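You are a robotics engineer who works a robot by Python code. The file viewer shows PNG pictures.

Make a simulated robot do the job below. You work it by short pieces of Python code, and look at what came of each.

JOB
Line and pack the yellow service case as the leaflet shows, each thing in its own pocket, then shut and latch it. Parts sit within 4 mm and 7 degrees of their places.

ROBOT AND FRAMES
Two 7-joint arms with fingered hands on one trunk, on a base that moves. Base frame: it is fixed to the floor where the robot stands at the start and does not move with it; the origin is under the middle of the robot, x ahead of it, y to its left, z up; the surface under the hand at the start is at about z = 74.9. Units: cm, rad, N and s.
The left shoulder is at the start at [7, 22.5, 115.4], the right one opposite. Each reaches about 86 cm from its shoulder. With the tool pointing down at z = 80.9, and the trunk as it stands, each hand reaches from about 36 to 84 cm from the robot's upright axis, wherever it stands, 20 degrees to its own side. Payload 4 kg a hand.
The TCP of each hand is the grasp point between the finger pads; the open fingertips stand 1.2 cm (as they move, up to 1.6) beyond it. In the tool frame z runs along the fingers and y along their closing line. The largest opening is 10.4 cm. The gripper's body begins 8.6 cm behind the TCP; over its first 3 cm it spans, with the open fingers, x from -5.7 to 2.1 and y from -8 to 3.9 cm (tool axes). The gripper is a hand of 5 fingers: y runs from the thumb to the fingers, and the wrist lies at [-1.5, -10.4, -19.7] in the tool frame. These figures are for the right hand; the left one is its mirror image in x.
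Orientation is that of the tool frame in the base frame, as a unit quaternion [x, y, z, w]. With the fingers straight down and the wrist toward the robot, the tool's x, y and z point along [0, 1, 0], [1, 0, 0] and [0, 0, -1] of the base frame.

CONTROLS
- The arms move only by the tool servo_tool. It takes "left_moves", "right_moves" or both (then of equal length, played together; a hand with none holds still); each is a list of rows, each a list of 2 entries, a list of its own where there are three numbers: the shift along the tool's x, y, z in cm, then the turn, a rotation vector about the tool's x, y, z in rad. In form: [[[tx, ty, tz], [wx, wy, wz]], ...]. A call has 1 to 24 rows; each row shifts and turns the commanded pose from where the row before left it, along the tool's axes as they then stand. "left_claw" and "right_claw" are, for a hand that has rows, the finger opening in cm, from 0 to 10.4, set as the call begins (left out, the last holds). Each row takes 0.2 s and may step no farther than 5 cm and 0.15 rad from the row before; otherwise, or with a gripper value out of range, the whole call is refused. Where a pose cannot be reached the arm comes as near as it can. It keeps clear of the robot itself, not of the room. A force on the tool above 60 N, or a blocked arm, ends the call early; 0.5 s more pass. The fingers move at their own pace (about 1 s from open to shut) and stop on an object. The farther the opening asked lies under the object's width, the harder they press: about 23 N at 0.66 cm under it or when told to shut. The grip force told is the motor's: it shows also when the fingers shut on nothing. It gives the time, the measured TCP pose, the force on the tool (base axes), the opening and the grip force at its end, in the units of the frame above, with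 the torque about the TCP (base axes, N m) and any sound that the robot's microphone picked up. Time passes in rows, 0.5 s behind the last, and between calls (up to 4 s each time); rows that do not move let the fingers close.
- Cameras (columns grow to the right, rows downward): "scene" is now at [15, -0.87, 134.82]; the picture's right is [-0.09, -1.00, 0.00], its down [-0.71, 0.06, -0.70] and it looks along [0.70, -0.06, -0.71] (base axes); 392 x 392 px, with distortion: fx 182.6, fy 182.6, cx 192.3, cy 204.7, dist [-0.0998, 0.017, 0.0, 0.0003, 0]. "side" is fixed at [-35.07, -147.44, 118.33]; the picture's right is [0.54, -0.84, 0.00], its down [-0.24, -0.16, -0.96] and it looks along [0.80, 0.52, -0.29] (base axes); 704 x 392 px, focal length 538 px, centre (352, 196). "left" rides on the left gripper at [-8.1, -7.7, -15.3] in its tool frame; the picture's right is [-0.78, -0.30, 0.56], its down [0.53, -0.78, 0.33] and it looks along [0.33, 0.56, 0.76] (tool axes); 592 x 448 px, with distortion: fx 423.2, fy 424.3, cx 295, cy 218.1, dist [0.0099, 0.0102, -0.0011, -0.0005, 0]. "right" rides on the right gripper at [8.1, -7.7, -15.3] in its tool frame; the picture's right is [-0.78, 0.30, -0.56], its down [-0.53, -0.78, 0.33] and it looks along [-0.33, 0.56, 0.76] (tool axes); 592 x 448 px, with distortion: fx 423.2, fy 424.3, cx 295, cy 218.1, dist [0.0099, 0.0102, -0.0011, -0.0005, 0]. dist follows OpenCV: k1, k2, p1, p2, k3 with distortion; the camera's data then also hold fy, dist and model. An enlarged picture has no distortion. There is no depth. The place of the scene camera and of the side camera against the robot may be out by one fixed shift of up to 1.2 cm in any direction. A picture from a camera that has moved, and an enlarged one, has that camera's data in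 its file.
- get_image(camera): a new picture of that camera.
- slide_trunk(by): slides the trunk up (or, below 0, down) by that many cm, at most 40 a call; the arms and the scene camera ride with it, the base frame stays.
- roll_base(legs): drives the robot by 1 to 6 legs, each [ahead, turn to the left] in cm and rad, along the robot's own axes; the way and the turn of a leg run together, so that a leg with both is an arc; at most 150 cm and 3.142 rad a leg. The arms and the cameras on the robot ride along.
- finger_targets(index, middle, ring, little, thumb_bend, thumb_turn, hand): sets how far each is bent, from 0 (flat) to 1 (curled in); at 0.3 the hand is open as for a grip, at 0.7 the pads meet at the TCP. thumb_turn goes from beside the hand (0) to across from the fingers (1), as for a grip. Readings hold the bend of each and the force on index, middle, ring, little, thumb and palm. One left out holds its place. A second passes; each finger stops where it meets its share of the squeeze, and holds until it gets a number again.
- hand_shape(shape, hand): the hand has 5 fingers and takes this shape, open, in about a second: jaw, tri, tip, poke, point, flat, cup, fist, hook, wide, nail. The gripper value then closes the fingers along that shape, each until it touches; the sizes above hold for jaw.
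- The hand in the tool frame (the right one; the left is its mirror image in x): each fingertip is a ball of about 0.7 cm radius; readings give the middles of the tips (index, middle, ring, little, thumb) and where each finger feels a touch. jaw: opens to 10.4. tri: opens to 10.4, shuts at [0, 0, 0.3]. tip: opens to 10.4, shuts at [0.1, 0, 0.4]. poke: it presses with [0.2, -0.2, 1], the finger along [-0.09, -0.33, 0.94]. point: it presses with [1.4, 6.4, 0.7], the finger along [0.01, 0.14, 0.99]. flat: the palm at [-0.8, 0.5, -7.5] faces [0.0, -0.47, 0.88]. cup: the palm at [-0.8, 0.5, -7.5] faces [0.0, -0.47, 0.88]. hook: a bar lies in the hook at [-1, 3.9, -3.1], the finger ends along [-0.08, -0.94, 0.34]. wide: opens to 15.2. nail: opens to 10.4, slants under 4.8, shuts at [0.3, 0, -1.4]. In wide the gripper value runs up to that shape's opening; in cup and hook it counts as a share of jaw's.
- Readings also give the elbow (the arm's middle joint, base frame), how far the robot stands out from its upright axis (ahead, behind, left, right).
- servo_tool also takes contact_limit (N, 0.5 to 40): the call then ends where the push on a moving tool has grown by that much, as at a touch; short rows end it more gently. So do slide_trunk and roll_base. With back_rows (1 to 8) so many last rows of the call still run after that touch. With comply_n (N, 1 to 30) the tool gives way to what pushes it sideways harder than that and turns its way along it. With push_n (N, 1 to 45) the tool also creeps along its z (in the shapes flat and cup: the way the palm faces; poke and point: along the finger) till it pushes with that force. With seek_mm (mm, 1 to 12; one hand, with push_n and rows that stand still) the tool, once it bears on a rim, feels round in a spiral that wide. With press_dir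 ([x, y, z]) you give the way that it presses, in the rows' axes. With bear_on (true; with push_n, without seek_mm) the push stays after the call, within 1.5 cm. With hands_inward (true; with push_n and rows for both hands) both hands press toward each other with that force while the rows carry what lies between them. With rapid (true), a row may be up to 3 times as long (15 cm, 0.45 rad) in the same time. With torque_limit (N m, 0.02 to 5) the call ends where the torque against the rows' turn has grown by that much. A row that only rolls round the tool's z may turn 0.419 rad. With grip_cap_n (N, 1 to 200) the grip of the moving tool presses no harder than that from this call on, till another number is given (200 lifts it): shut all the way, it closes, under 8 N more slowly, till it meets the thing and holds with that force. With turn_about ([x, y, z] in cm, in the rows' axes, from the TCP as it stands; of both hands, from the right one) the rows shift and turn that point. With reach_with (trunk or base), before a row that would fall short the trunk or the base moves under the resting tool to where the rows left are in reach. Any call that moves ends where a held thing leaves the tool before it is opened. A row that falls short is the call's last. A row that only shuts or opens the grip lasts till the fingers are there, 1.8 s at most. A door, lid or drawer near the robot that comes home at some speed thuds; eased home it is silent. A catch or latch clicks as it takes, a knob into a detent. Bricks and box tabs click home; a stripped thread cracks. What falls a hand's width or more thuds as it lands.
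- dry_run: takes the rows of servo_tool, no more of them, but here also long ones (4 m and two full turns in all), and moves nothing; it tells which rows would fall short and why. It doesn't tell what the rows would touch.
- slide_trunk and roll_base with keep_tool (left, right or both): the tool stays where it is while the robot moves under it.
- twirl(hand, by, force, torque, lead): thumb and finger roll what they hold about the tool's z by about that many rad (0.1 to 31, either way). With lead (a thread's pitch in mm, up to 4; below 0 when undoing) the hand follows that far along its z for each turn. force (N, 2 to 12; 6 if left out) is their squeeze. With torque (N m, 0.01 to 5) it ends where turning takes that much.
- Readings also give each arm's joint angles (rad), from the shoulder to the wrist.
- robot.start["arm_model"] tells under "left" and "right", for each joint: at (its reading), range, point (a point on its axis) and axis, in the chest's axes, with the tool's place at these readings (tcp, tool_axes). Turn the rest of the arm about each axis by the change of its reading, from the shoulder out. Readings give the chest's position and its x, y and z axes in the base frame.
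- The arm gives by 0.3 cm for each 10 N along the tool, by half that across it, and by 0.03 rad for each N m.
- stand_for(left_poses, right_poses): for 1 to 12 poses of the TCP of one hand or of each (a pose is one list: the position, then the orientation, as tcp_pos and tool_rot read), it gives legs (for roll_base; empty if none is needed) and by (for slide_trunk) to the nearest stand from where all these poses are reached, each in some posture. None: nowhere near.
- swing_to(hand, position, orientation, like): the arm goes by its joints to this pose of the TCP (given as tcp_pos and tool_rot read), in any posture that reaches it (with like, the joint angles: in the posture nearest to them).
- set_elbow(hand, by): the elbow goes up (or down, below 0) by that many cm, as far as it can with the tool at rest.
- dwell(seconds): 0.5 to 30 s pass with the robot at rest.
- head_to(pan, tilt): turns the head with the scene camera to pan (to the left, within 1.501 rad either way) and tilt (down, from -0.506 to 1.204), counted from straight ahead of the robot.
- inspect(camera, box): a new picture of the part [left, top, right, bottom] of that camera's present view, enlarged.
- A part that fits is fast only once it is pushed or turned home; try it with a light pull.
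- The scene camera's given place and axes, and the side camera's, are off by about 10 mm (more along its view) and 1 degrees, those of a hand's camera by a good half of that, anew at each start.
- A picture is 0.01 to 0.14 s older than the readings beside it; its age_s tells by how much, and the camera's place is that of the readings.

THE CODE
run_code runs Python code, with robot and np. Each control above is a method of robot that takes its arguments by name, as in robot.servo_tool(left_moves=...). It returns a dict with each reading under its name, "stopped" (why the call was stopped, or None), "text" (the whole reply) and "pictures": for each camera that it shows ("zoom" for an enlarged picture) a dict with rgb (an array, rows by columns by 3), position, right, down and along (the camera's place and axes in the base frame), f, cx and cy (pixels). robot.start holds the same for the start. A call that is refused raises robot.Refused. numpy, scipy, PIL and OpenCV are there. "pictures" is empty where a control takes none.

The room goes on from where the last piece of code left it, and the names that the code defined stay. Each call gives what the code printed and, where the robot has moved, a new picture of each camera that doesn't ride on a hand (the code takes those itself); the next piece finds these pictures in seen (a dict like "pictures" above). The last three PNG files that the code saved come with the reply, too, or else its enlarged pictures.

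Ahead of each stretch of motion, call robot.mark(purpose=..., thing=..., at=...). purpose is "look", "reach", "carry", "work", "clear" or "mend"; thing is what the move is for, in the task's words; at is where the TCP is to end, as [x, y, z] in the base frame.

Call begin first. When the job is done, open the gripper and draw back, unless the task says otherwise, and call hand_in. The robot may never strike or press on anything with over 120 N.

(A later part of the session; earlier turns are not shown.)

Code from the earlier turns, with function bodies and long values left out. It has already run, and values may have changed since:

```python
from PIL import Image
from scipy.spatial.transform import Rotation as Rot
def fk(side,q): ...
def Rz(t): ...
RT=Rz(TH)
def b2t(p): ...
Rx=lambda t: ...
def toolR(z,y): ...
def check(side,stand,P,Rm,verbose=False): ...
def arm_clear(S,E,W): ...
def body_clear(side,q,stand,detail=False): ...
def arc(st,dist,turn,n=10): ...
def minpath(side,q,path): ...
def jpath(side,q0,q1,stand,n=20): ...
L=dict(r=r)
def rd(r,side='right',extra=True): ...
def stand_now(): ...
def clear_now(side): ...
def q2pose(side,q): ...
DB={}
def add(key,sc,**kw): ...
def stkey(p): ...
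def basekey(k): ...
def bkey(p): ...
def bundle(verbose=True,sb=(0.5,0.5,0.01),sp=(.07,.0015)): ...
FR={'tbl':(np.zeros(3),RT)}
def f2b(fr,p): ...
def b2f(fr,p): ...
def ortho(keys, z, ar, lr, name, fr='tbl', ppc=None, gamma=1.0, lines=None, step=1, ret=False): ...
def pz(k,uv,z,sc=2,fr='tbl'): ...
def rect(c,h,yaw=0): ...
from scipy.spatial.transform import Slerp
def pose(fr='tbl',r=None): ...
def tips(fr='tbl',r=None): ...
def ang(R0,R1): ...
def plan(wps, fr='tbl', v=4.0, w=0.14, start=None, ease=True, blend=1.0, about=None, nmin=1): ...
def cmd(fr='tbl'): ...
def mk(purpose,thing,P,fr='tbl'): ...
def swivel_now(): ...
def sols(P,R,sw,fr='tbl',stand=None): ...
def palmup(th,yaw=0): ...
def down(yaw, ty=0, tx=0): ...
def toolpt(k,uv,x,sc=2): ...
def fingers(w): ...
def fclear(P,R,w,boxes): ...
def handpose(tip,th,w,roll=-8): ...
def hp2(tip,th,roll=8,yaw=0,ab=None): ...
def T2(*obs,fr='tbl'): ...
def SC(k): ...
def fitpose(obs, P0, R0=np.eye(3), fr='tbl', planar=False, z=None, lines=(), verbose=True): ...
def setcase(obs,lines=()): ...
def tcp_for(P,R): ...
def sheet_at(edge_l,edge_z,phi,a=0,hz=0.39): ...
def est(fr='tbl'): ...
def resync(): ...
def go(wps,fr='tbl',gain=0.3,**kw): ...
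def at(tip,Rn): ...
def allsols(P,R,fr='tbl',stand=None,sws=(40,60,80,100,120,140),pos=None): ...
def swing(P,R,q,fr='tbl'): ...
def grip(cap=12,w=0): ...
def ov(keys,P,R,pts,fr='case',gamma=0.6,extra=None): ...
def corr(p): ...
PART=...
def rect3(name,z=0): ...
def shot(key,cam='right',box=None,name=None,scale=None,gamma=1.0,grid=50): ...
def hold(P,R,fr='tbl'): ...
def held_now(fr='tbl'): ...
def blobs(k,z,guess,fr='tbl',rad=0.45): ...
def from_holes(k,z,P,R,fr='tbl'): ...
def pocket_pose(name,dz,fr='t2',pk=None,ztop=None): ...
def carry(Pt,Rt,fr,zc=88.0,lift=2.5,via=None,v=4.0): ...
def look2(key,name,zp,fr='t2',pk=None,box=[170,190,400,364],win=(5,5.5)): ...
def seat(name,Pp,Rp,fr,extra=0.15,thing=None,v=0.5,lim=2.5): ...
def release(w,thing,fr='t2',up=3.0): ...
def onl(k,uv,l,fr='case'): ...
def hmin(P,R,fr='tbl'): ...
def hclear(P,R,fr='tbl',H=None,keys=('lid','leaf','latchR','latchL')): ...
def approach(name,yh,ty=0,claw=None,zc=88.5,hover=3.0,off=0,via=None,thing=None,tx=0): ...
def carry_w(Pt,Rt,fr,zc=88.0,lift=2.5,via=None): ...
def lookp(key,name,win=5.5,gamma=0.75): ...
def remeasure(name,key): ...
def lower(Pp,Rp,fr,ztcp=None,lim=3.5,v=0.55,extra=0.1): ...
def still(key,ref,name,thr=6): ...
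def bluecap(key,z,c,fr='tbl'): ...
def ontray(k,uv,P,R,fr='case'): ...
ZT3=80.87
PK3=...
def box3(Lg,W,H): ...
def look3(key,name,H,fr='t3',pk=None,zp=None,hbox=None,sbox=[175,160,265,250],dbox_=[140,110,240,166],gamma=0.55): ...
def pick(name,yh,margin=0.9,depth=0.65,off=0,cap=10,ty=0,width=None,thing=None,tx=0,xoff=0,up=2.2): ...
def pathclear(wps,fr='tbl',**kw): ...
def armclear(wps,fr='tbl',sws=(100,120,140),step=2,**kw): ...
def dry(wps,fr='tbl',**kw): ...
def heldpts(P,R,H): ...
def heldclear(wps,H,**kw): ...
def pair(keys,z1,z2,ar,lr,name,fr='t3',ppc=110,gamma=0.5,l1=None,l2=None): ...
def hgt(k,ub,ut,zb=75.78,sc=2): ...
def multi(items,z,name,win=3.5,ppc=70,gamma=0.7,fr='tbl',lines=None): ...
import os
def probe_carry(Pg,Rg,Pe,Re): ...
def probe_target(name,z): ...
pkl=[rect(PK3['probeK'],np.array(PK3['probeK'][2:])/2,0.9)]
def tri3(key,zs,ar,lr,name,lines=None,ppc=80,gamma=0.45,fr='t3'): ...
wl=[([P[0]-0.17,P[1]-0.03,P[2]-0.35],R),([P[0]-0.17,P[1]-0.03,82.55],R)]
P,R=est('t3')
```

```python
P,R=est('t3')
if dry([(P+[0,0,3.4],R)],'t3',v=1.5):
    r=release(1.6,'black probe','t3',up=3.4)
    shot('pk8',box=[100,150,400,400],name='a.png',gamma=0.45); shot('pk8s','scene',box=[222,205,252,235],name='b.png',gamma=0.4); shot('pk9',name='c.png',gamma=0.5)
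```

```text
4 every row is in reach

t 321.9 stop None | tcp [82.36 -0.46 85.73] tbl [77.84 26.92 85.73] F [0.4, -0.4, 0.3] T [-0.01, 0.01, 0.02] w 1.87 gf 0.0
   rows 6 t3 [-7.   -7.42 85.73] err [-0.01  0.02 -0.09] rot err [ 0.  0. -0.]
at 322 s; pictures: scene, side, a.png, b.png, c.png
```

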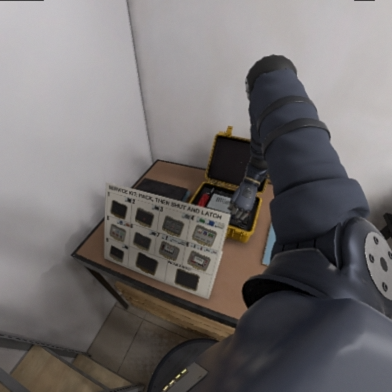

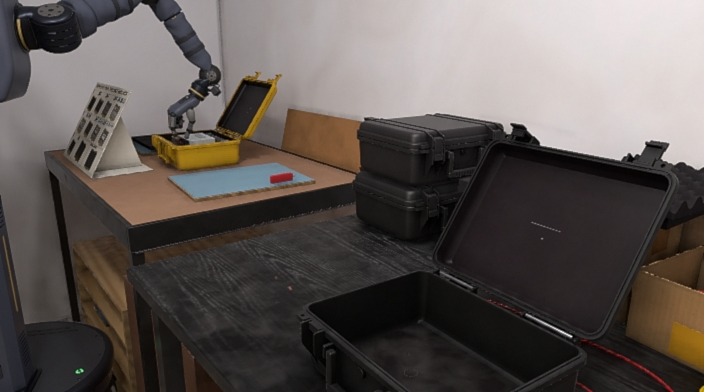

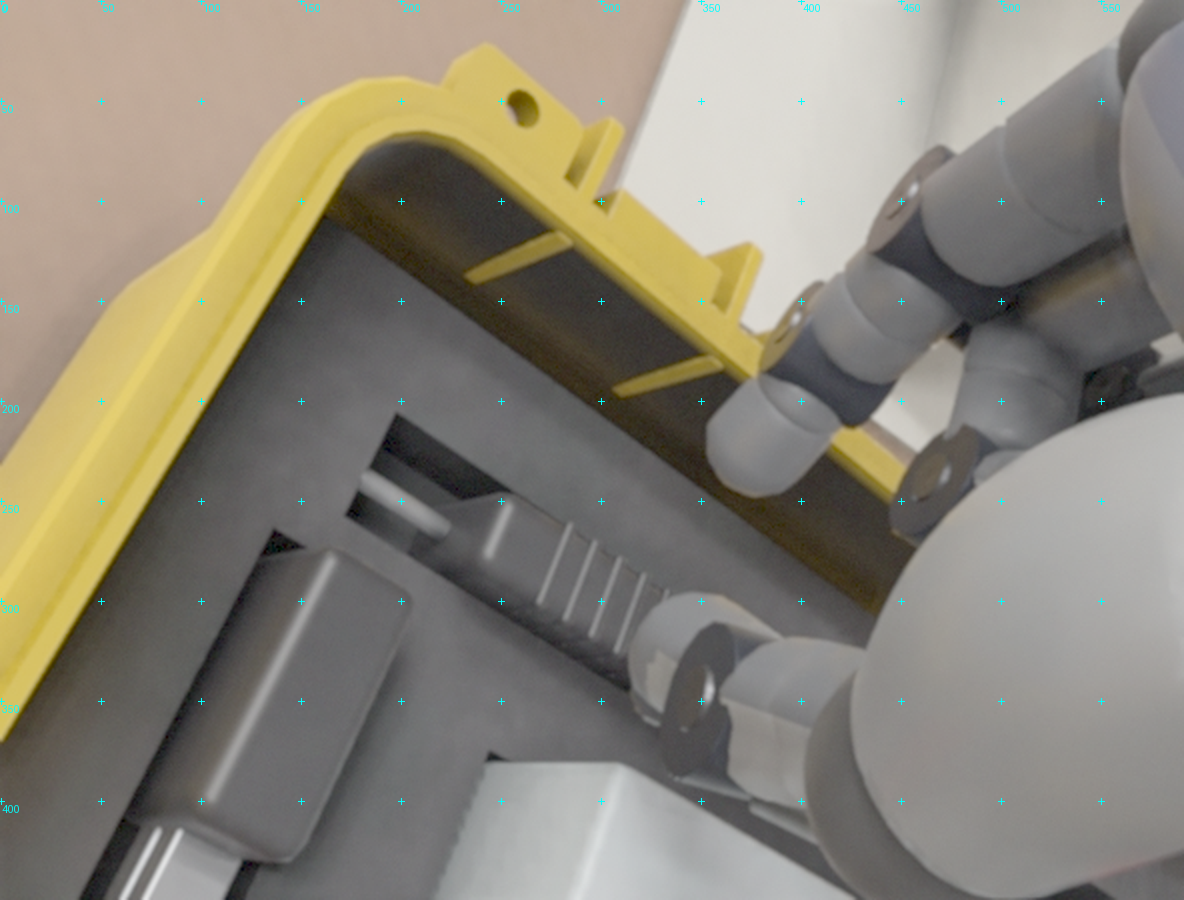

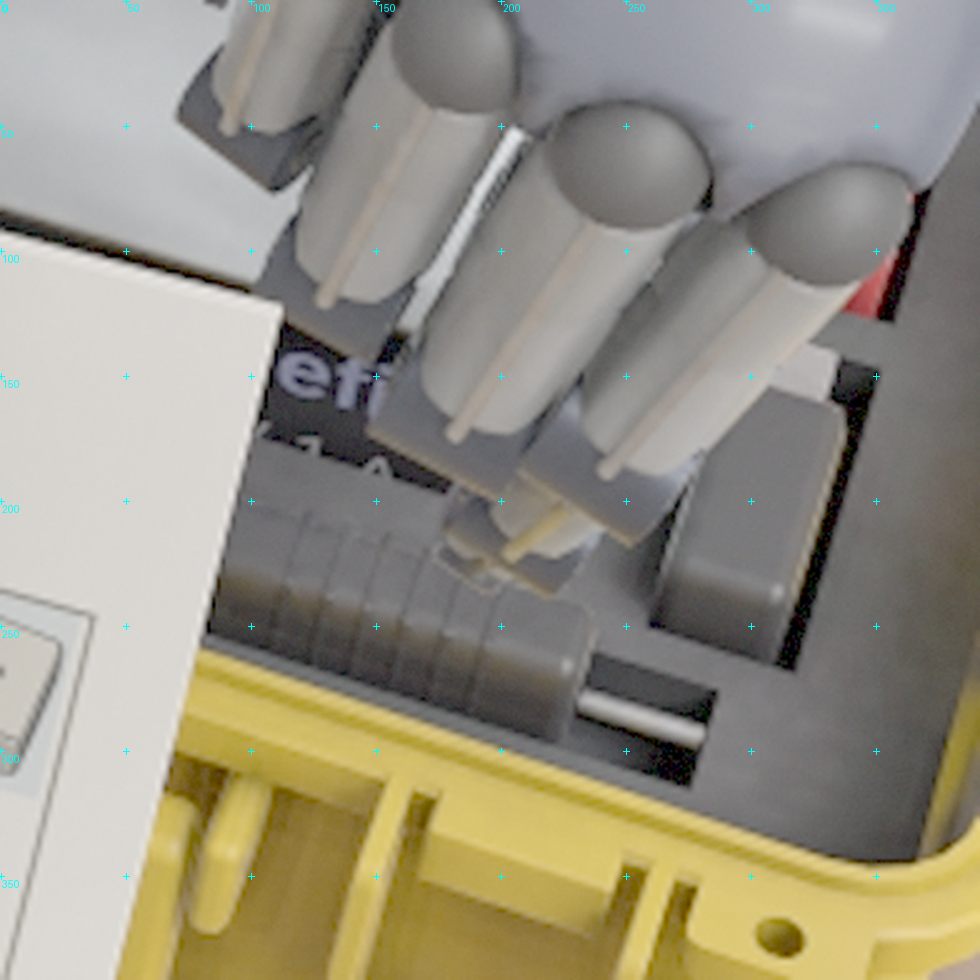

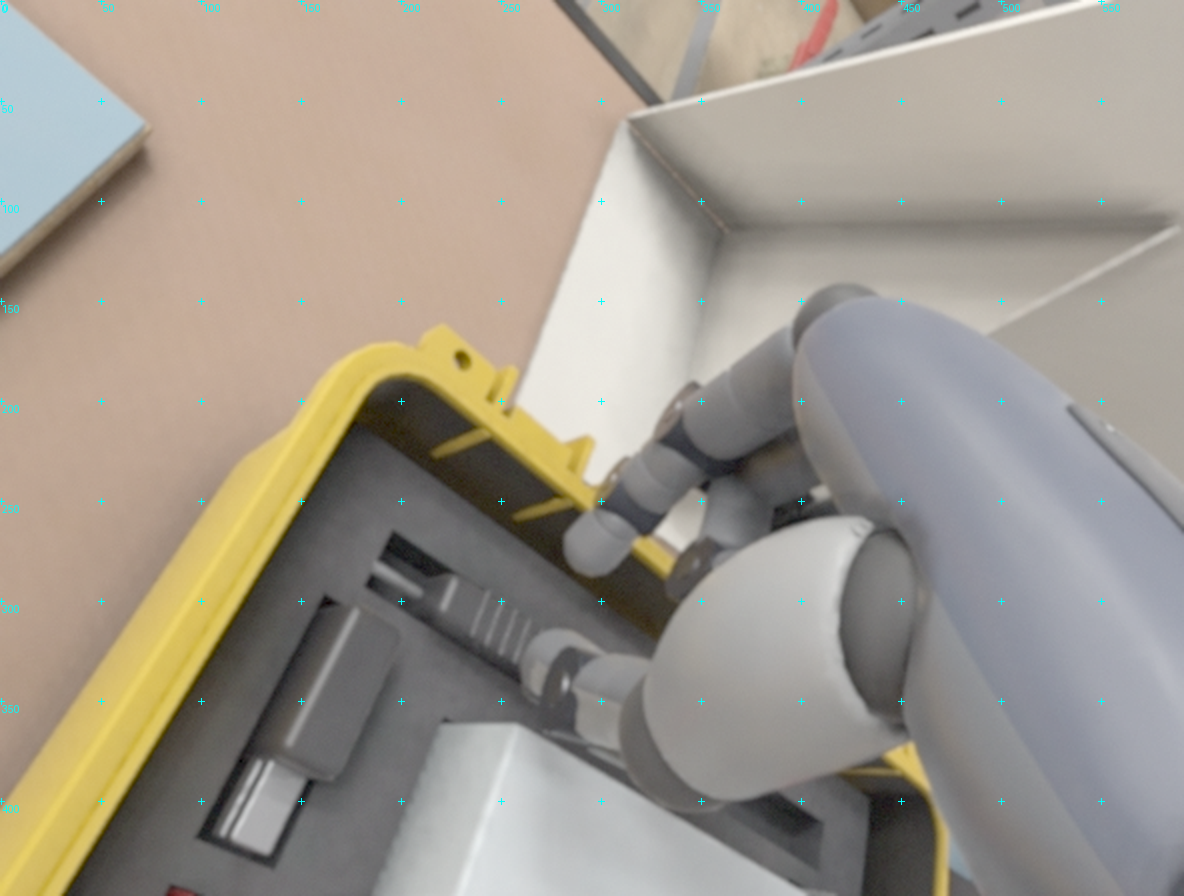

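```python
def jsim(q0,q1,n=13,H=None,verbose=True):
    a,l,hd,hz=stand_now(); Rc=Rz(np.radians(hd)); C=np.array([a,l,hz]); out=[]
    for t in np.linspace(0,1,n):
        q=np.array(q0)*(1-t)+np.array(q1)*t; P,R,pts,_=fk('right',q); P=C+Rc@P; R=Rc@R
        hc={k:round(float(v.min()),1) for k,v in hclear(P,R,H=H,keys=('lid','leaf','latchR','latchL','case','table')).items()}
        ac=arm_clear(*(C+Rc@pts[i] for i in (1,3,5)))
        out.append((P,R,hc,min(ac.values())))
        if verbose: print(np.round(P,1),np.round(R[:,2],2),hc,round(min(ac.values()),1))
    return out
q0=np.array(L['r']['right_joint angles'])
Ph=np.array([92.85,-12.75,85.0]); Rh=down(-91.3)
d,res=check('right',stand_now(),Ph,Rh)
for s,c,q,mg in res:
    if q[5]>0 and 80<=s<=180:
        o=jsim(q0,q,verbose=False); Ps=np.array([x[0] for x in o])
        u=(Ps[-1]-Ps[0]); u/=np.linalg.norm(u); dev=np.linalg.norm((Ps-Ps[0])-np.outer((Ps-Ps[0])@u,u),axis=1).max()
        print(s,q,'dev',round(dev,1),'zmin',round(Ps[:,2].min(),1),{k:min(x[2][k] for x in o[1:]) for k in o[0][2]},'amax',round(Ps[:,0].max(),1))
```

```text
80 [-1.02  0.91  1.1   1.28 -2.49  1.67 -1.24] dev 27.6 zmin 80.0 {'lid': -4.3, 'leaf': 13.8, 'latchR': 6.0, 'latchL': 15.2, 'case': -5.7, 'table': 1.8} amax 108.9
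80 [ 2.12  2.23 -2.05  1.28 -2.49  1.67 -1.24] dev 44.6 zmin 85.0 {'lid': 4.6, 'leaf': 16.9, 'latchR': 4.9, 'latchL': 13.9, 'case': 5.8, 'table': 8.9} amax 112.3
90 [ 1.97  2.18 -2.07  1.28 -2.35  1.6  -1.16] dev 42.3 zmin 85.0 {'lid': 3.9, 'leaf': 16.9, 'latchR': 4.1, 'latchL': 14.5, 'case': 5.4, 'table': 8.9} amax 112.4
100 [ 1.81  2.14 -2.08  1.28 -2.21  1.52 -1.09] dev 40.0 zmin 85.0 {'lid': 3.3, 'leaf': 16.8, 'latchR': 4.2, 'latchL': 15.3, 'case': 5.0, 'table': 8.9} amax 112.4
110 [ 1.64  2.09 -2.07  1.28 -2.08  1.43 -1.04] dev 37.8 zmin 85.0 {'lid': 2.8, 'leaf': 16.7, 'latchR': 4.6, 'latchL': 16.1, 'case': 4.5, 'table': 8.9} amax 112.3
120 [ 1.45  2.04 -2.05  1.28 -1.95  1.33 -0.99] dev 35.5 zmin 85.0 {'lid': 1.9, 'leaf': 16.6, 'latchR': 4.0, 'latchL': 16.4, 'case': 4.1, 'table': 8.9} amax 112.0
130 [ 1.24  2.   -2.    1.28 -1.82  1.23 -0.95] dev 33.4 zmin 85.0 {'lid': 0.9, 'leaf': 16.4, 'latchR': 4.2, 'latchL': 16.6, 'case': 3.6, 'table': 8.9} amax 111.6
140 [ 1.01  1.96 -1.93  1.28 -1.69  1.12 -0.93] dev 31.4 zmin 85.0 {'lid': 0.2, 'leaf': 16.3, 'latchR': 3.5, 'latchL': 16.8, 'case': 3.1, 'table': 8.9} amax 111.2
150 [ 0.74  1.93 -1.82  1.28 -1.55  1.02 -0.93] dev 29.4 zmin 85.0 {'lid': -0.6, 'leaf': 16.1, 'latchR': 2.7, 'latchL': 17.3, 'case': 2.5, 'table': 8.9} amax 110.6
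160 [ 0.45  1.91 -1.69  1.28 -1.41  0.91 -0.94] dev 27.8 zmin 85.0 {'lid': -1.6, 'leaf': 15.8, 'latchR': 4.1, 'latchL': 17.9, 'case': 1.9, 'table': 8.9} amax 110.2
170 [ 0.14  1.9  -1.54  1.28 -1.25  0.81 -0.97] dev 26.3 zmin 85.0 {'lid': -2.0, 'leaf': 15.5, 'latchR': 5.1, 'latchL': 18.8, 'case': 1.3, 'table': 8.9} amax 109.6
at 322 s; pictures: none, as the robot has not moved
```

```python
def jdev(q0,q1):
    o=jsim(q0,q1,verbose=False); Ps=np.array([x[0] for x in o]); v=Ps[-1]-Ps[0]; u=v/np.linalg.norm(v); tt=np.clip((Ps-Ps[0])@u,0,np.linalg.norm(v))
    return round(np.linalg.norm(Ps-Ps[0]-tt[:,None]*u,axis=1).max(),1),round(Ps[:,2].min(),1),round(Ps[:,0].max(),1),min(min(x[2].values()) for x in o),round(np.linalg.norm(np.diff(Ps,axis=0),axis=1).sum())
Ph=np.array([92.85,-12.75,84.0])
T=[(s,q) for s,c,q,mg in check('right',stand_now(),Ph,Rh)[1] if q[5]>0 and s in(120,140,160,170,-180,-170,-160)]
for Pm in ([76,12,89],[80,6,89],[84,0,89]):
  for y in (170,130,90):
    for s,c,q,mg in check('right',stand_now(),np.array(Pm,float),down(y,-5))[1]:
        if q[5]<0 and q[6]>0 and q[4]<0 and s in(-160,-180,160,140):
            b=min([(jdev(q,qt),st) for st,qt in T]); print(Pm,y,s,q,b)
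```

```text
[76, 12, 89] 170 -160 [ 2.39  0.81  2.08  1.72 -2.69 -1.16  2.78] ((18.2, 84.0, 103.7, 5.4, 55), -160)
[76, 12, 89] 170 -160 [-0.75  2.34 -1.06  1.72 -2.69 -1.16  2.78] ((18.2, 84.0, 103.7, 5.4, 55), -160)
[80, 6, 89] 170 -160 [ 2.45  0.96  1.99  1.49 -2.78 -1.28  2.77] ((18.5, 84.0, 105.6, 7.9, 51), -170)
[80, 6, 89] 170 -160 [-0.7   2.18 -1.16  1.49 -2.78 -1.28  2.77] ((18.5, 84.0, 105.6, 7.9, 51), -170)
at 322 s; pictures: none, as the robot has not moved
```

```python
P,R0=est(); Rm_=down(165,-4)
w=[([P[0],P[1]-1,88],R0),([79,7,89.5],Rm_)]
mk('reach','red probe',[92.0,-12.75,78.3])
if dry(w,v=[2.5,4.5]):
    r=go(w,claw=2.7,v=[2.5,4.5]); print(swivel_now())
    q0=np.array(r['right_joint angles'])
    Ph=np.array([91.8,-12.75,83.0])
    for s,c,q,mg in check('right',stand_now(),Ph,Rh)[1]:
        if q[5]>0 and (s>=120 or s<=-140): print(s,q,jdev(q0,q))
```

```text
7 every row is in reach

t 323.8 stop None | tcp [ 76.95 -19.59  89.42] tbl [79.09  7.08 89.42] F [0.4, 0.8, -0.3] T [0.0, -0.01, -0.01] w 2.87 gf 0.1
   q [-0.855, 2.253, -1.154, 1.539, -2.588, -1.319, 2.723] elb [ 73.57  19.11 131.82] chest [24.47, 10.83, 119.72] ff [0.0, 0.0, 0.0, 0.0, 0.0, 0.0] clear {}
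   rows 7 tbl [79.09  7.08 89.42] err [ 0.09  0.08 -0.08] rot err [-0.02  0.13 -0.  ]
(-150.30989095676682, 48.77545922525945)
-180 [-0.16  1.87 -1.4   1.28 -1.12  0.68 -0.97] (17.9, 83.0, 104.3, 6.9, 50)
-170 [ 2.66  1.24  1.9   1.28 -0.91  0.59 -1.07] (87.6, 83.0, 93.6, 5.9, 289)
-170 [-0.48  1.9  -1.24  1.28 -0.91  0.59 -1.07] (17.8, 83.0, 104.2, 6.9, 50)
-160 [ 2.38  1.21  2.02  1.28 -0.64  0.52 -1.22] (86.8, 83.0, 93.7, 5.6, 284)
-160 [-0.76  1.94 -1.12  1.28 -0.64  0.52 -1.22] (18.0, 83.0, 104.2, 6.9, 51)
-150 [ 2.15  1.16  2.1   1.28 -0.33  0.47 -1.42] (85.4, 83.0, 94.3, 5.3, 278)
-150 [-0.99  1.98 -1.04  1.28 -0.33  0.47 -1.42] (18.4, 83.0, 104.7, 6.9, 52)
-140 [ 1.94  1.11  2.14  1.28  0.03  0.45 -1.66] (83.8, 83.0, 95.7, 5.0, 271)
120 [ 1.53  2.05 -2.14  1.28 -1.98  1.31 -0.96] (24.1, 83.0, 107.1, 6.9, 67)
130 [ 1.34  1.99 -2.11  1.28 -1.86  1.21 -0.92] (22.2, 83.0, 106.3, 6.9, 62)
140 [ 1.11  1.94 -2.04  1.28 -1.73  1.1  -0.89] (20.7, 83.0, 105.7, 6.9, 58)
150 [ 0.84  1.9  -1.93  1.28 -1.6   0.99 -0.88] (19.5, 83.0, 105.3, 6.9, 55)
160 [ 0.53  1.88 -1.78  1.28 -1.46  0.89 -0.89] (18.7, 83.0, 104.9, 6.9, 53)
170 [ 0.18  1.86 -1.59  1.28 -1.3   0.78 -0.92] (18.1, 83.0, 104.6, 6.9, 51)
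at 324 s; pictures: scene, side
```

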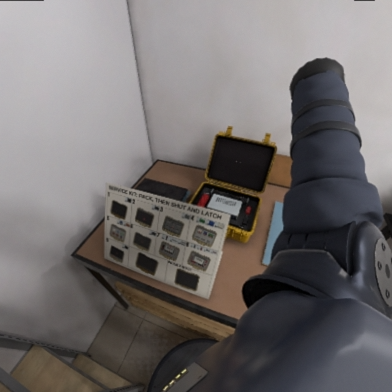

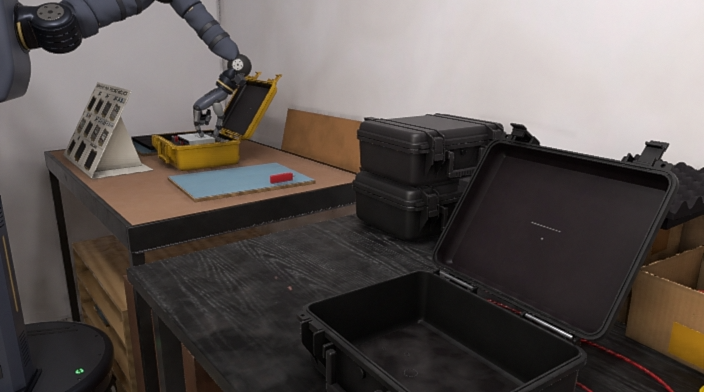

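```python
qt=[0.53,1.88,-1.78,1.28,-1.46,0.89,-0.89]
o=jsim(q0,qt,n=9)
r=swing(Ph,Rh,qt); print(swivel_now())
PART['probeR'].update(L=7.15,top=78.4)
lookp('pr1','probeR',win=5.5); shot('pr1d','side',box=[240,150,310,195],name='c.png',gamma=0.7)
```

```text
[79.   7.1 89.5] [ 0.02  0.07 -1.  ] {'lid': 18.7, 'leaf': 20.7, 'latchR': 24.6, 'latchL': 37.7, 'case': 12.9, 'table': 13.4} 20.8
[88.2  7.2 88.8] [ 0.4   0.29 -0.87] {'lid': 13.0, 'leaf': 26.4, 'latchR': 23.5, 'latchL': 36.8, 'case': 12.0, 'table': 11.6} 21.8
[96.1  5.6 90.3] [ 0.63  0.41 -0.66] {'lid': 12.0, 'leaf': 31.3, 'latchR': 21.1, 'latchL': 36.2, 'case': 13.8, 'table': 12.2} 22.5
[101.6   2.1  92.2] [ 0.74  0.44 -0.51] {'lid': 14.2, 'leaf': 36.3, 'latchR': 20.2, 'latchL': 36.9, 'case': 18.2, 'table': 13.7} 22.9
[104.5  -2.5  93.2] [ 0.78  0.4  -0.49] {'lid': 18.0, 'leaf': 39.0, 'latchR': 22.9, 'latchL': 40.1, 'case': 22.6, 'table': 15.0} 23.1
[104.8  -7.4  92.5] [ 0.76  0.29 -0.58] {'lid': 21.9, 'leaf': 40.7, 'latchR': 26.8, 'latchL': 43.9, 'case': 25.6, 'table': 15.0} 23.2
[102.6 -11.4  90. ] [ 0.64  0.15 -0.75] {'lid': 24.2, 'leaf': 41.5, 'latchR': 29.1, 'latchL': 45.5, 'case': 27.5, 'table': 13.2} 23.2
[ 98.1 -13.6  86.5] [ 0.39  0.03 -0.92] {'lid': 24.2, 'leaf': 41.1, 'latchR': 28.1, 'latchL': 45.4, 'case': 27.0, 'table': 10.3} 23.1
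[ 91.9 -13.1  83.3] [ 0.   -0.01 -1.  ] {'lid': 21.7, 'leaf': 39.8, 'latchR': 26.6, 'latchL': 43.7, 'case': 25.3, 'table': 7.2} 22.5
t 328.2 stop None | tcp [ 82.44 -42.59  83.03] tbl [ 91.91 -12.79  83.03] F [0.5, -0.2, 0.6] T [0.02, 0.03, 0.01] w 2.87 gf 0.1
   q [0.463, 1.873, -1.74, 1.288, -1.438, 0.867, -0.883] elb [ 70.66  -0.81 126.77] chest [24.42, 10.66, 119.69] ff [0.0, 0.1, 0.0, 0.0, 0.0, 0.1] clear {'table': (24.3, 6.9)}
(161.7889892702556, 53.59641656520007)
at 328 s; pictures: scene, side, a.png, b.png, c.png
```

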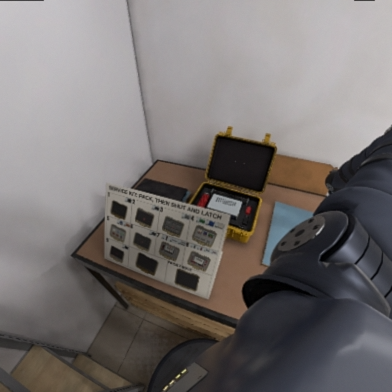

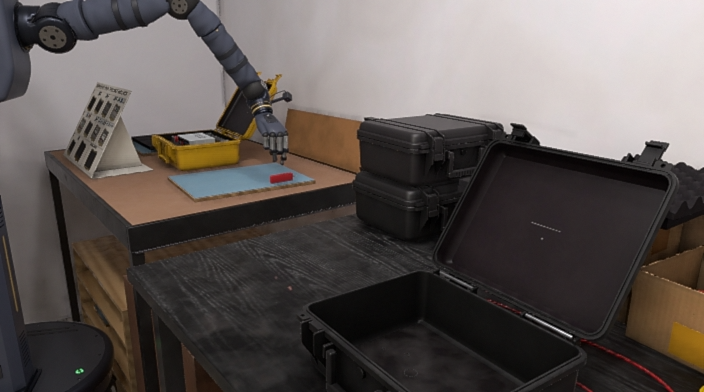

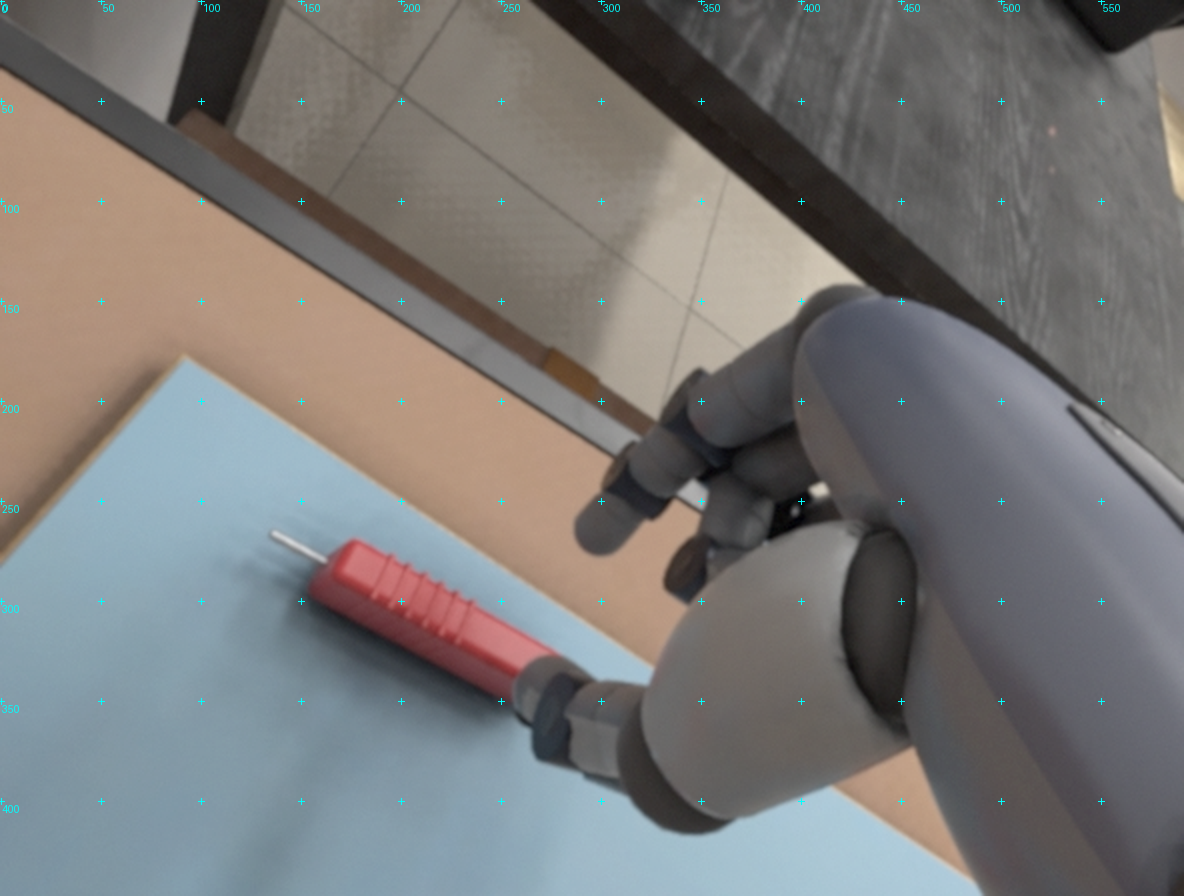

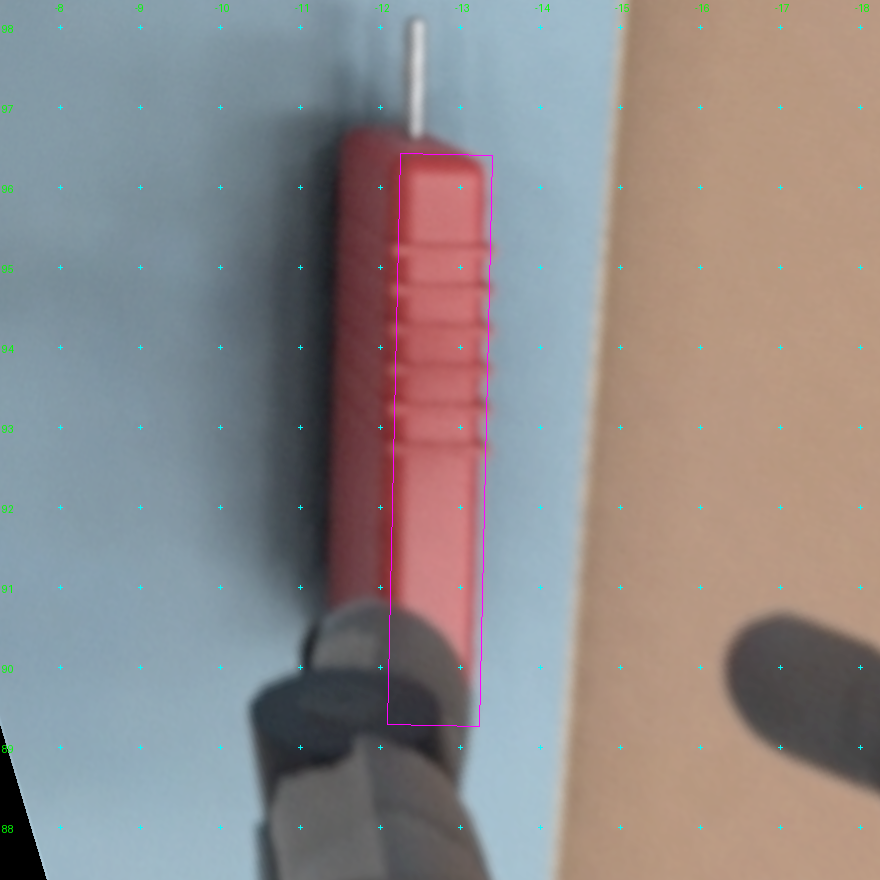

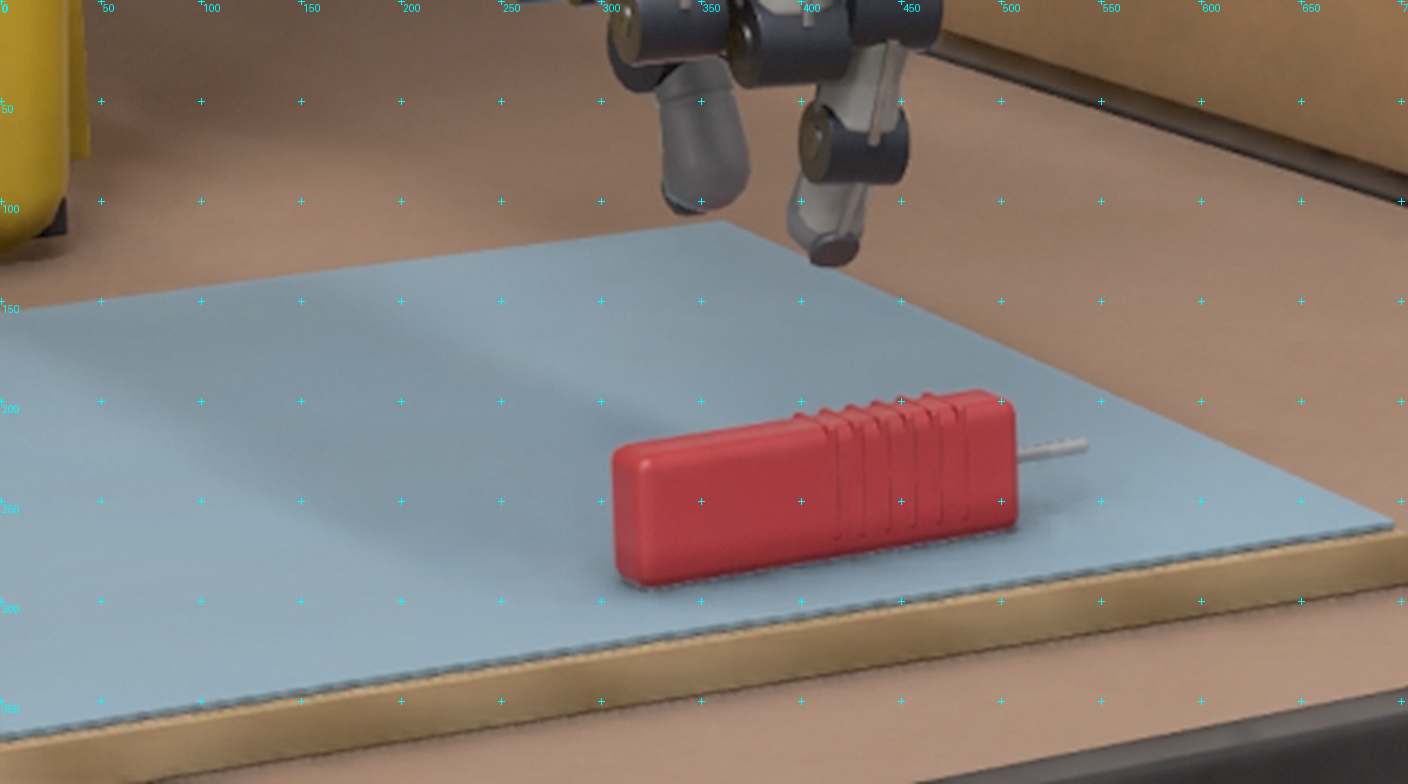

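```python
PART['probeR'].update(c=(92.82,-12.66),hd=-1.5)
ok=pick('probeR',-91.5,margin=1.55,depth=0.38,off=-1.2,cap=12,thing='red probe',up=1.8)
shot('pr2',box=[100,150,400,400],name='a.png',gamma=0.7); shot('pr2d','side',box=[240,150,310,195],name='b.png',gamma=0.7)
```

```text
t 330.5 stop None | tcp [ 82.3  -42.33  78.45] tbl [ 91.69 -12.59  78.45] F [-0.2, 0.9, -0.1] T [0.02, 0.01, 0.0] w 2.87 gf 0.0
   rows 6 tbl [ 91.69 -12.59  78.45] err [0.07 0.04 0.1 ] rot err [ 0.02 -0.11 -0.19]
t 332.2 stop None | tcp [ 82.3  -42.33  78.48] tbl [ 91.69 -12.59  78.48] F [0.3, 1.1, 0.4] T [0.03, 0.01, 0.0] w 1.03 gf 12.1
   q [0.442, 1.754, -1.798, 1.204, -1.401, 0.801, -0.848] elb [ 72.04   0.52 123.3 ] chest [24.41, 10.66, 119.69] ff [10.1, 0.0, 0.0, 0.1, 10.2, 0.0] clear {'table': (19.8, 2.4)}
   right_touch [[0.16, 0.53, 0.42], None, None, None, [0.07, -0.83, 0.23]]
   tips [[0.21, 0.88, 0.39], [-0.89, -0.4, -5.19], [-2.5, -0.65, -5.96], [-3.58, -0.83, -6.64], [-0.06, -1.34, 0.19]]
at 332 s; pictures: scene, side, a.png, b.png
```

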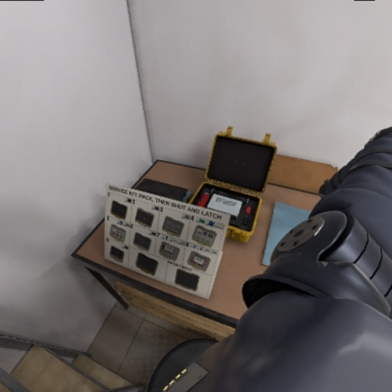

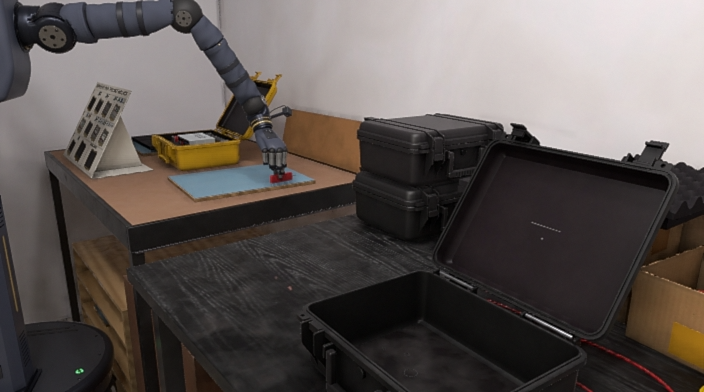

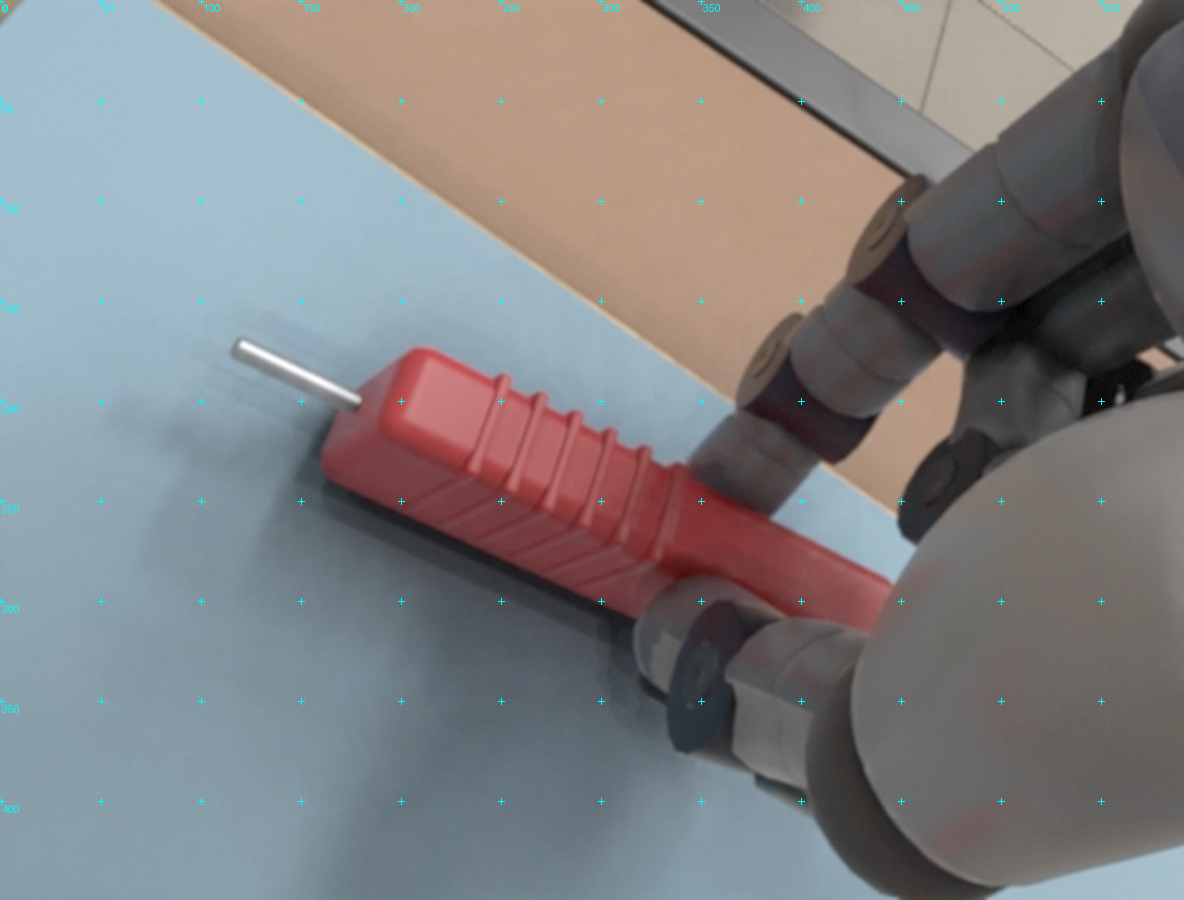

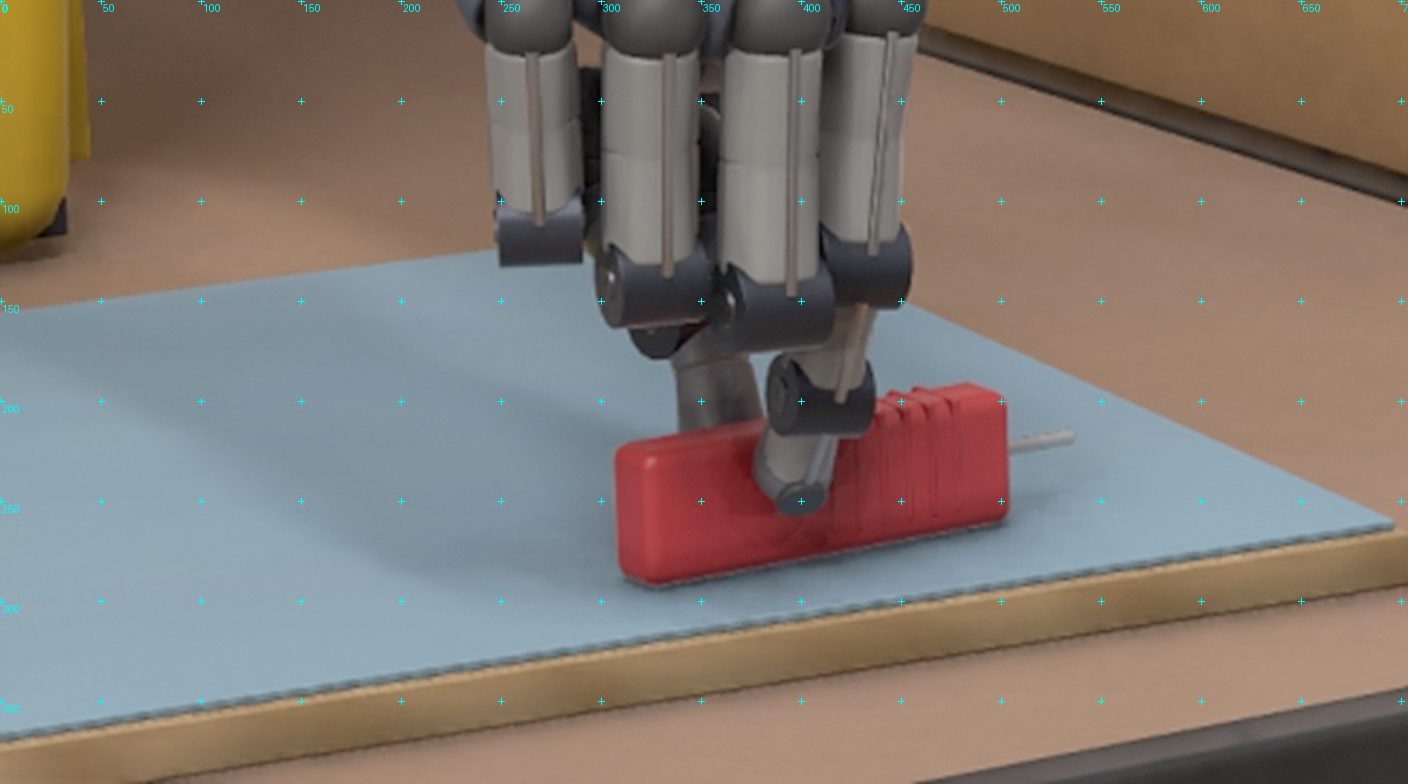

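```python
p=PART['probeR']
ortho('pr2',78.4,(89,99),(-15,-10),'a.png',ppc=100,gamma=0.7,lines=[rect(p['c'],np.array([p['L'],p['W']])/2,p['hd'])])
```

```text
at 332 s; pictures: a.png
```

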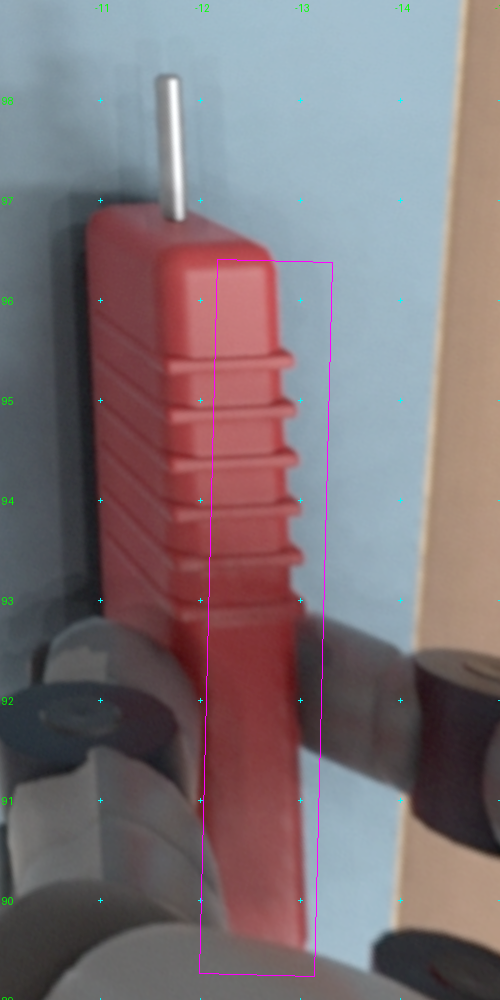

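```python
hold(np.array([92.95,-12.36,78.45]),Rz(np.radians(2.9-90)))
Pp,Rp=probe_target('probeR',ZT3+0.6+2.25); Pp[0]-=0.05; Pt,Rt=tcp_for(Pp,Rp); print(Pp,Pt)
P,R=est(); Pe=b2t(f2b('t3',Pt)); Re=RT.T@FR['t3'][1]@Rt; sl=Slerp([0,1],Rot.from_matrix([R,Re]))
wc=[(P+[0,0,2.5],R),(np.array([84.5,8,87.8]),sl(0.35).as_matrix()),(np.array([79.3,30,88]),sl(0.9).as_matrix()),(np.array([Pe[0],Pe[1],87.3]),Re),(Pe,Re)]
V=[2.5,4.5,4.5,4,2.2]
dry(wc,v=V); print(pathclear(wc,v=V)); heldclear(wc,2.3,v=V)
rows,ps=plan(wc,start=est(),v=V)
for Pq,Rq in ps[::2]+[ps[-1]]:
    d,res=check('right',stand_now(),Pq,Rq); print(np.round(Pq),round(d),{s:(c,round(float(q[4]),1),round(float(q[5]),1),round(float(q[6]),1)) for s,c,q,mg in res if s in(100,130,160) and q[5]>0})
```

```text
[-7.33  6.13 83.72] [-7.54  7.45 83.65]
19 every row is in reach

(19, {'lid': (10.8, 2), 'leaf': (10.5, 5), 'latchR': (15.0, 6), 'latchL': (21.1, 7)})
[(30.6, 30.6), (30.5, 30.6), (28.5, 28.6), (25.7, 25.4), (22.4, 21.4), (19.3, 17.4), (16.5, 13.4), (14.3, 9.8), (12.6, 6.5), (11.6, 3.5), (11.2, 2.2), (11.7, 2.2), (13.0, 2.2), (14.5, 2.2), (15.8, 2.2), (16.7, 2.0), (17.5, 1.7), (18.0, 0.7), (18.2, -1.0), (18.1, -2.1)]
[ 92. -13.  78.] 55 {100: (19.7, -2.3, 1.4, -1.0), 130: (19.7, -1.9, 1.2, -0.9), 160: (19.7, -1.5, 0.9, -0.8)}
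[ 91. -10.  81.] 53 {100: (19.9, -2.2, 1.5, -0.9), 130: (19.9, -1.8, 1.2, -0.8), 160: (19.9, -1.4, 0.9, -0.8)}
[88. -3. 84.] 50 {100: (16.2, -2.0, 1.8, -0.6), 130: (16.2, -1.7, 1.4, -0.5), 160: (16.2, -1.3, 1.1, -0.5)}
[86.  5. 87.] 49 {100: (15.0, -1.8, 1.9, -0.2), 130: (15.0, -1.4, 1.5, -0.2), 160: (15.0, -1.0, 1.2, -0.3)}
[84. 12. 88.] 49 {100: (15.2, -1.6, 1.9, 0.1), 130: (15.2, -1.2, 1.5, 0.1), 160: (15.2, -0.8, 1.2, -0.1)}
[82. 18. 88.] 50 {100: (15.0, -1.3, 1.9, 0.5), 130: (15.0, -1.0, 1.5, 0.3), 160: (15.0, -0.6, 1.3, 0.0)}
[81. 25. 88.] 51 {100: (15.3, -1.2, 1.7, 0.8), 130: (15.3, -0.8, 1.5, 0.6), 160: (15.3, -0.3, 1.3, 0.3)}
[79. 31. 88.] 51 {100: (16.0, -1.0, 1.6, 1.0), 130: (16.0, -0.6, 1.4, 0.8), 160: (16.0, -0.1, 1.2, 0.4)}
[79. 39. 87.] 53 {100: (15.9, -1.0, 1.5, 1.1), 160: (16.6, -0.0, 1.2, 0.6)}
[78. 42. 85.] 55 {100: (13.8, -1.0, 1.5, 1.2), 130: (15.4, -0.5, 1.3, 0.9)}
[78. 42. 84.] 55 {100: (13.4, -1.0, 1.5, 1.1), 130: (14.8, -0.5, 1.3, 0.9)}
at 332 s; pictures: scene, side
```

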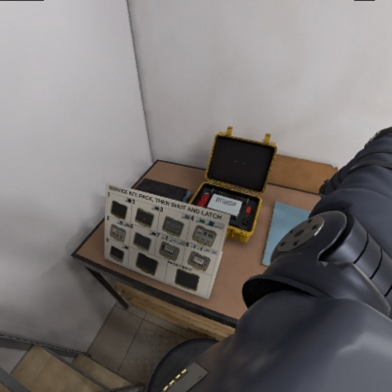

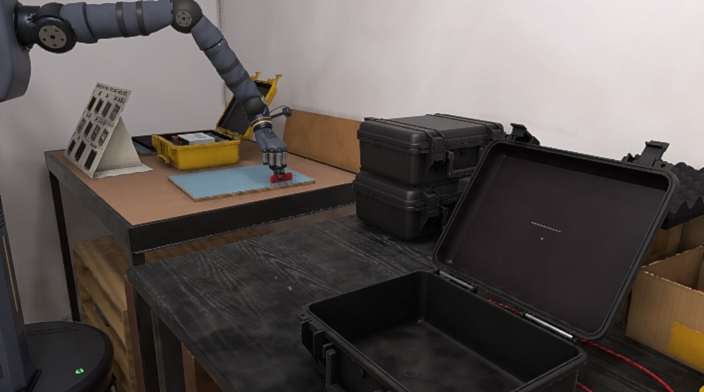

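```python
mk('carry','red probe',Pt-[0,0,1.3],'t3')
r=go(wc,v=V); print(swivel_now())
shot('pr4',box=[100,150,400,400],name='c.png',gamma=0.45); shot('pr4d','side',box=[150,108,210,142],name='b.png',gamma=0.6)
pkl=[rect(PK3['probeR'],np.array(PK3['probeR'][2:])/2,0.9)]
tri3(['pr4'],[ZT3,ZT3+0.6,ZT3+1.75,ZT3+2.9],(-8.7,-5.7),(-0.5,10.5),'a.png',pkl,ppc=100); print(held_now('t3')[0],b2f('t3',corr(DB['pr4'])['position']))
```

```text
t 336.4 stop None | tcp [87.64 13.46 83.67] tbl [78.19 41.81 83.67] F [0.3, 0.6, -0.5] T [0.02, 0.0, -0.01] w 0.98 gf 11.7
   q [0.84, 1.138, -0.997, 1.187, -1.182, 1.585, 1.216] elb [ 74.79  15.25 110.13] chest [24.4, 10.8, 119.52] ff [10.6, 0.0, 0.0, 0.1, 10.6, 0.0] clear {'table': (25.0, 7.6), 'case': (16.5, -0.9), 'stack': (19.6, 7.9)}
   right_touch [[0.18, 0.5, 0.39], None, None, None, [0.15, -0.83, 0.22]]
   rows 19 tbl [78.19 41.81 83.67] err [-0.04  0.01  0.02] rot err [-0.09  0.4  -0.33]
(86.18268618686903, 55.3038914860455)
[-7.35  6.13 83.73] [-0.43 -1.27 99.23]
at 336 s; pictures: scene, side, c.png, b.png, a.png
```

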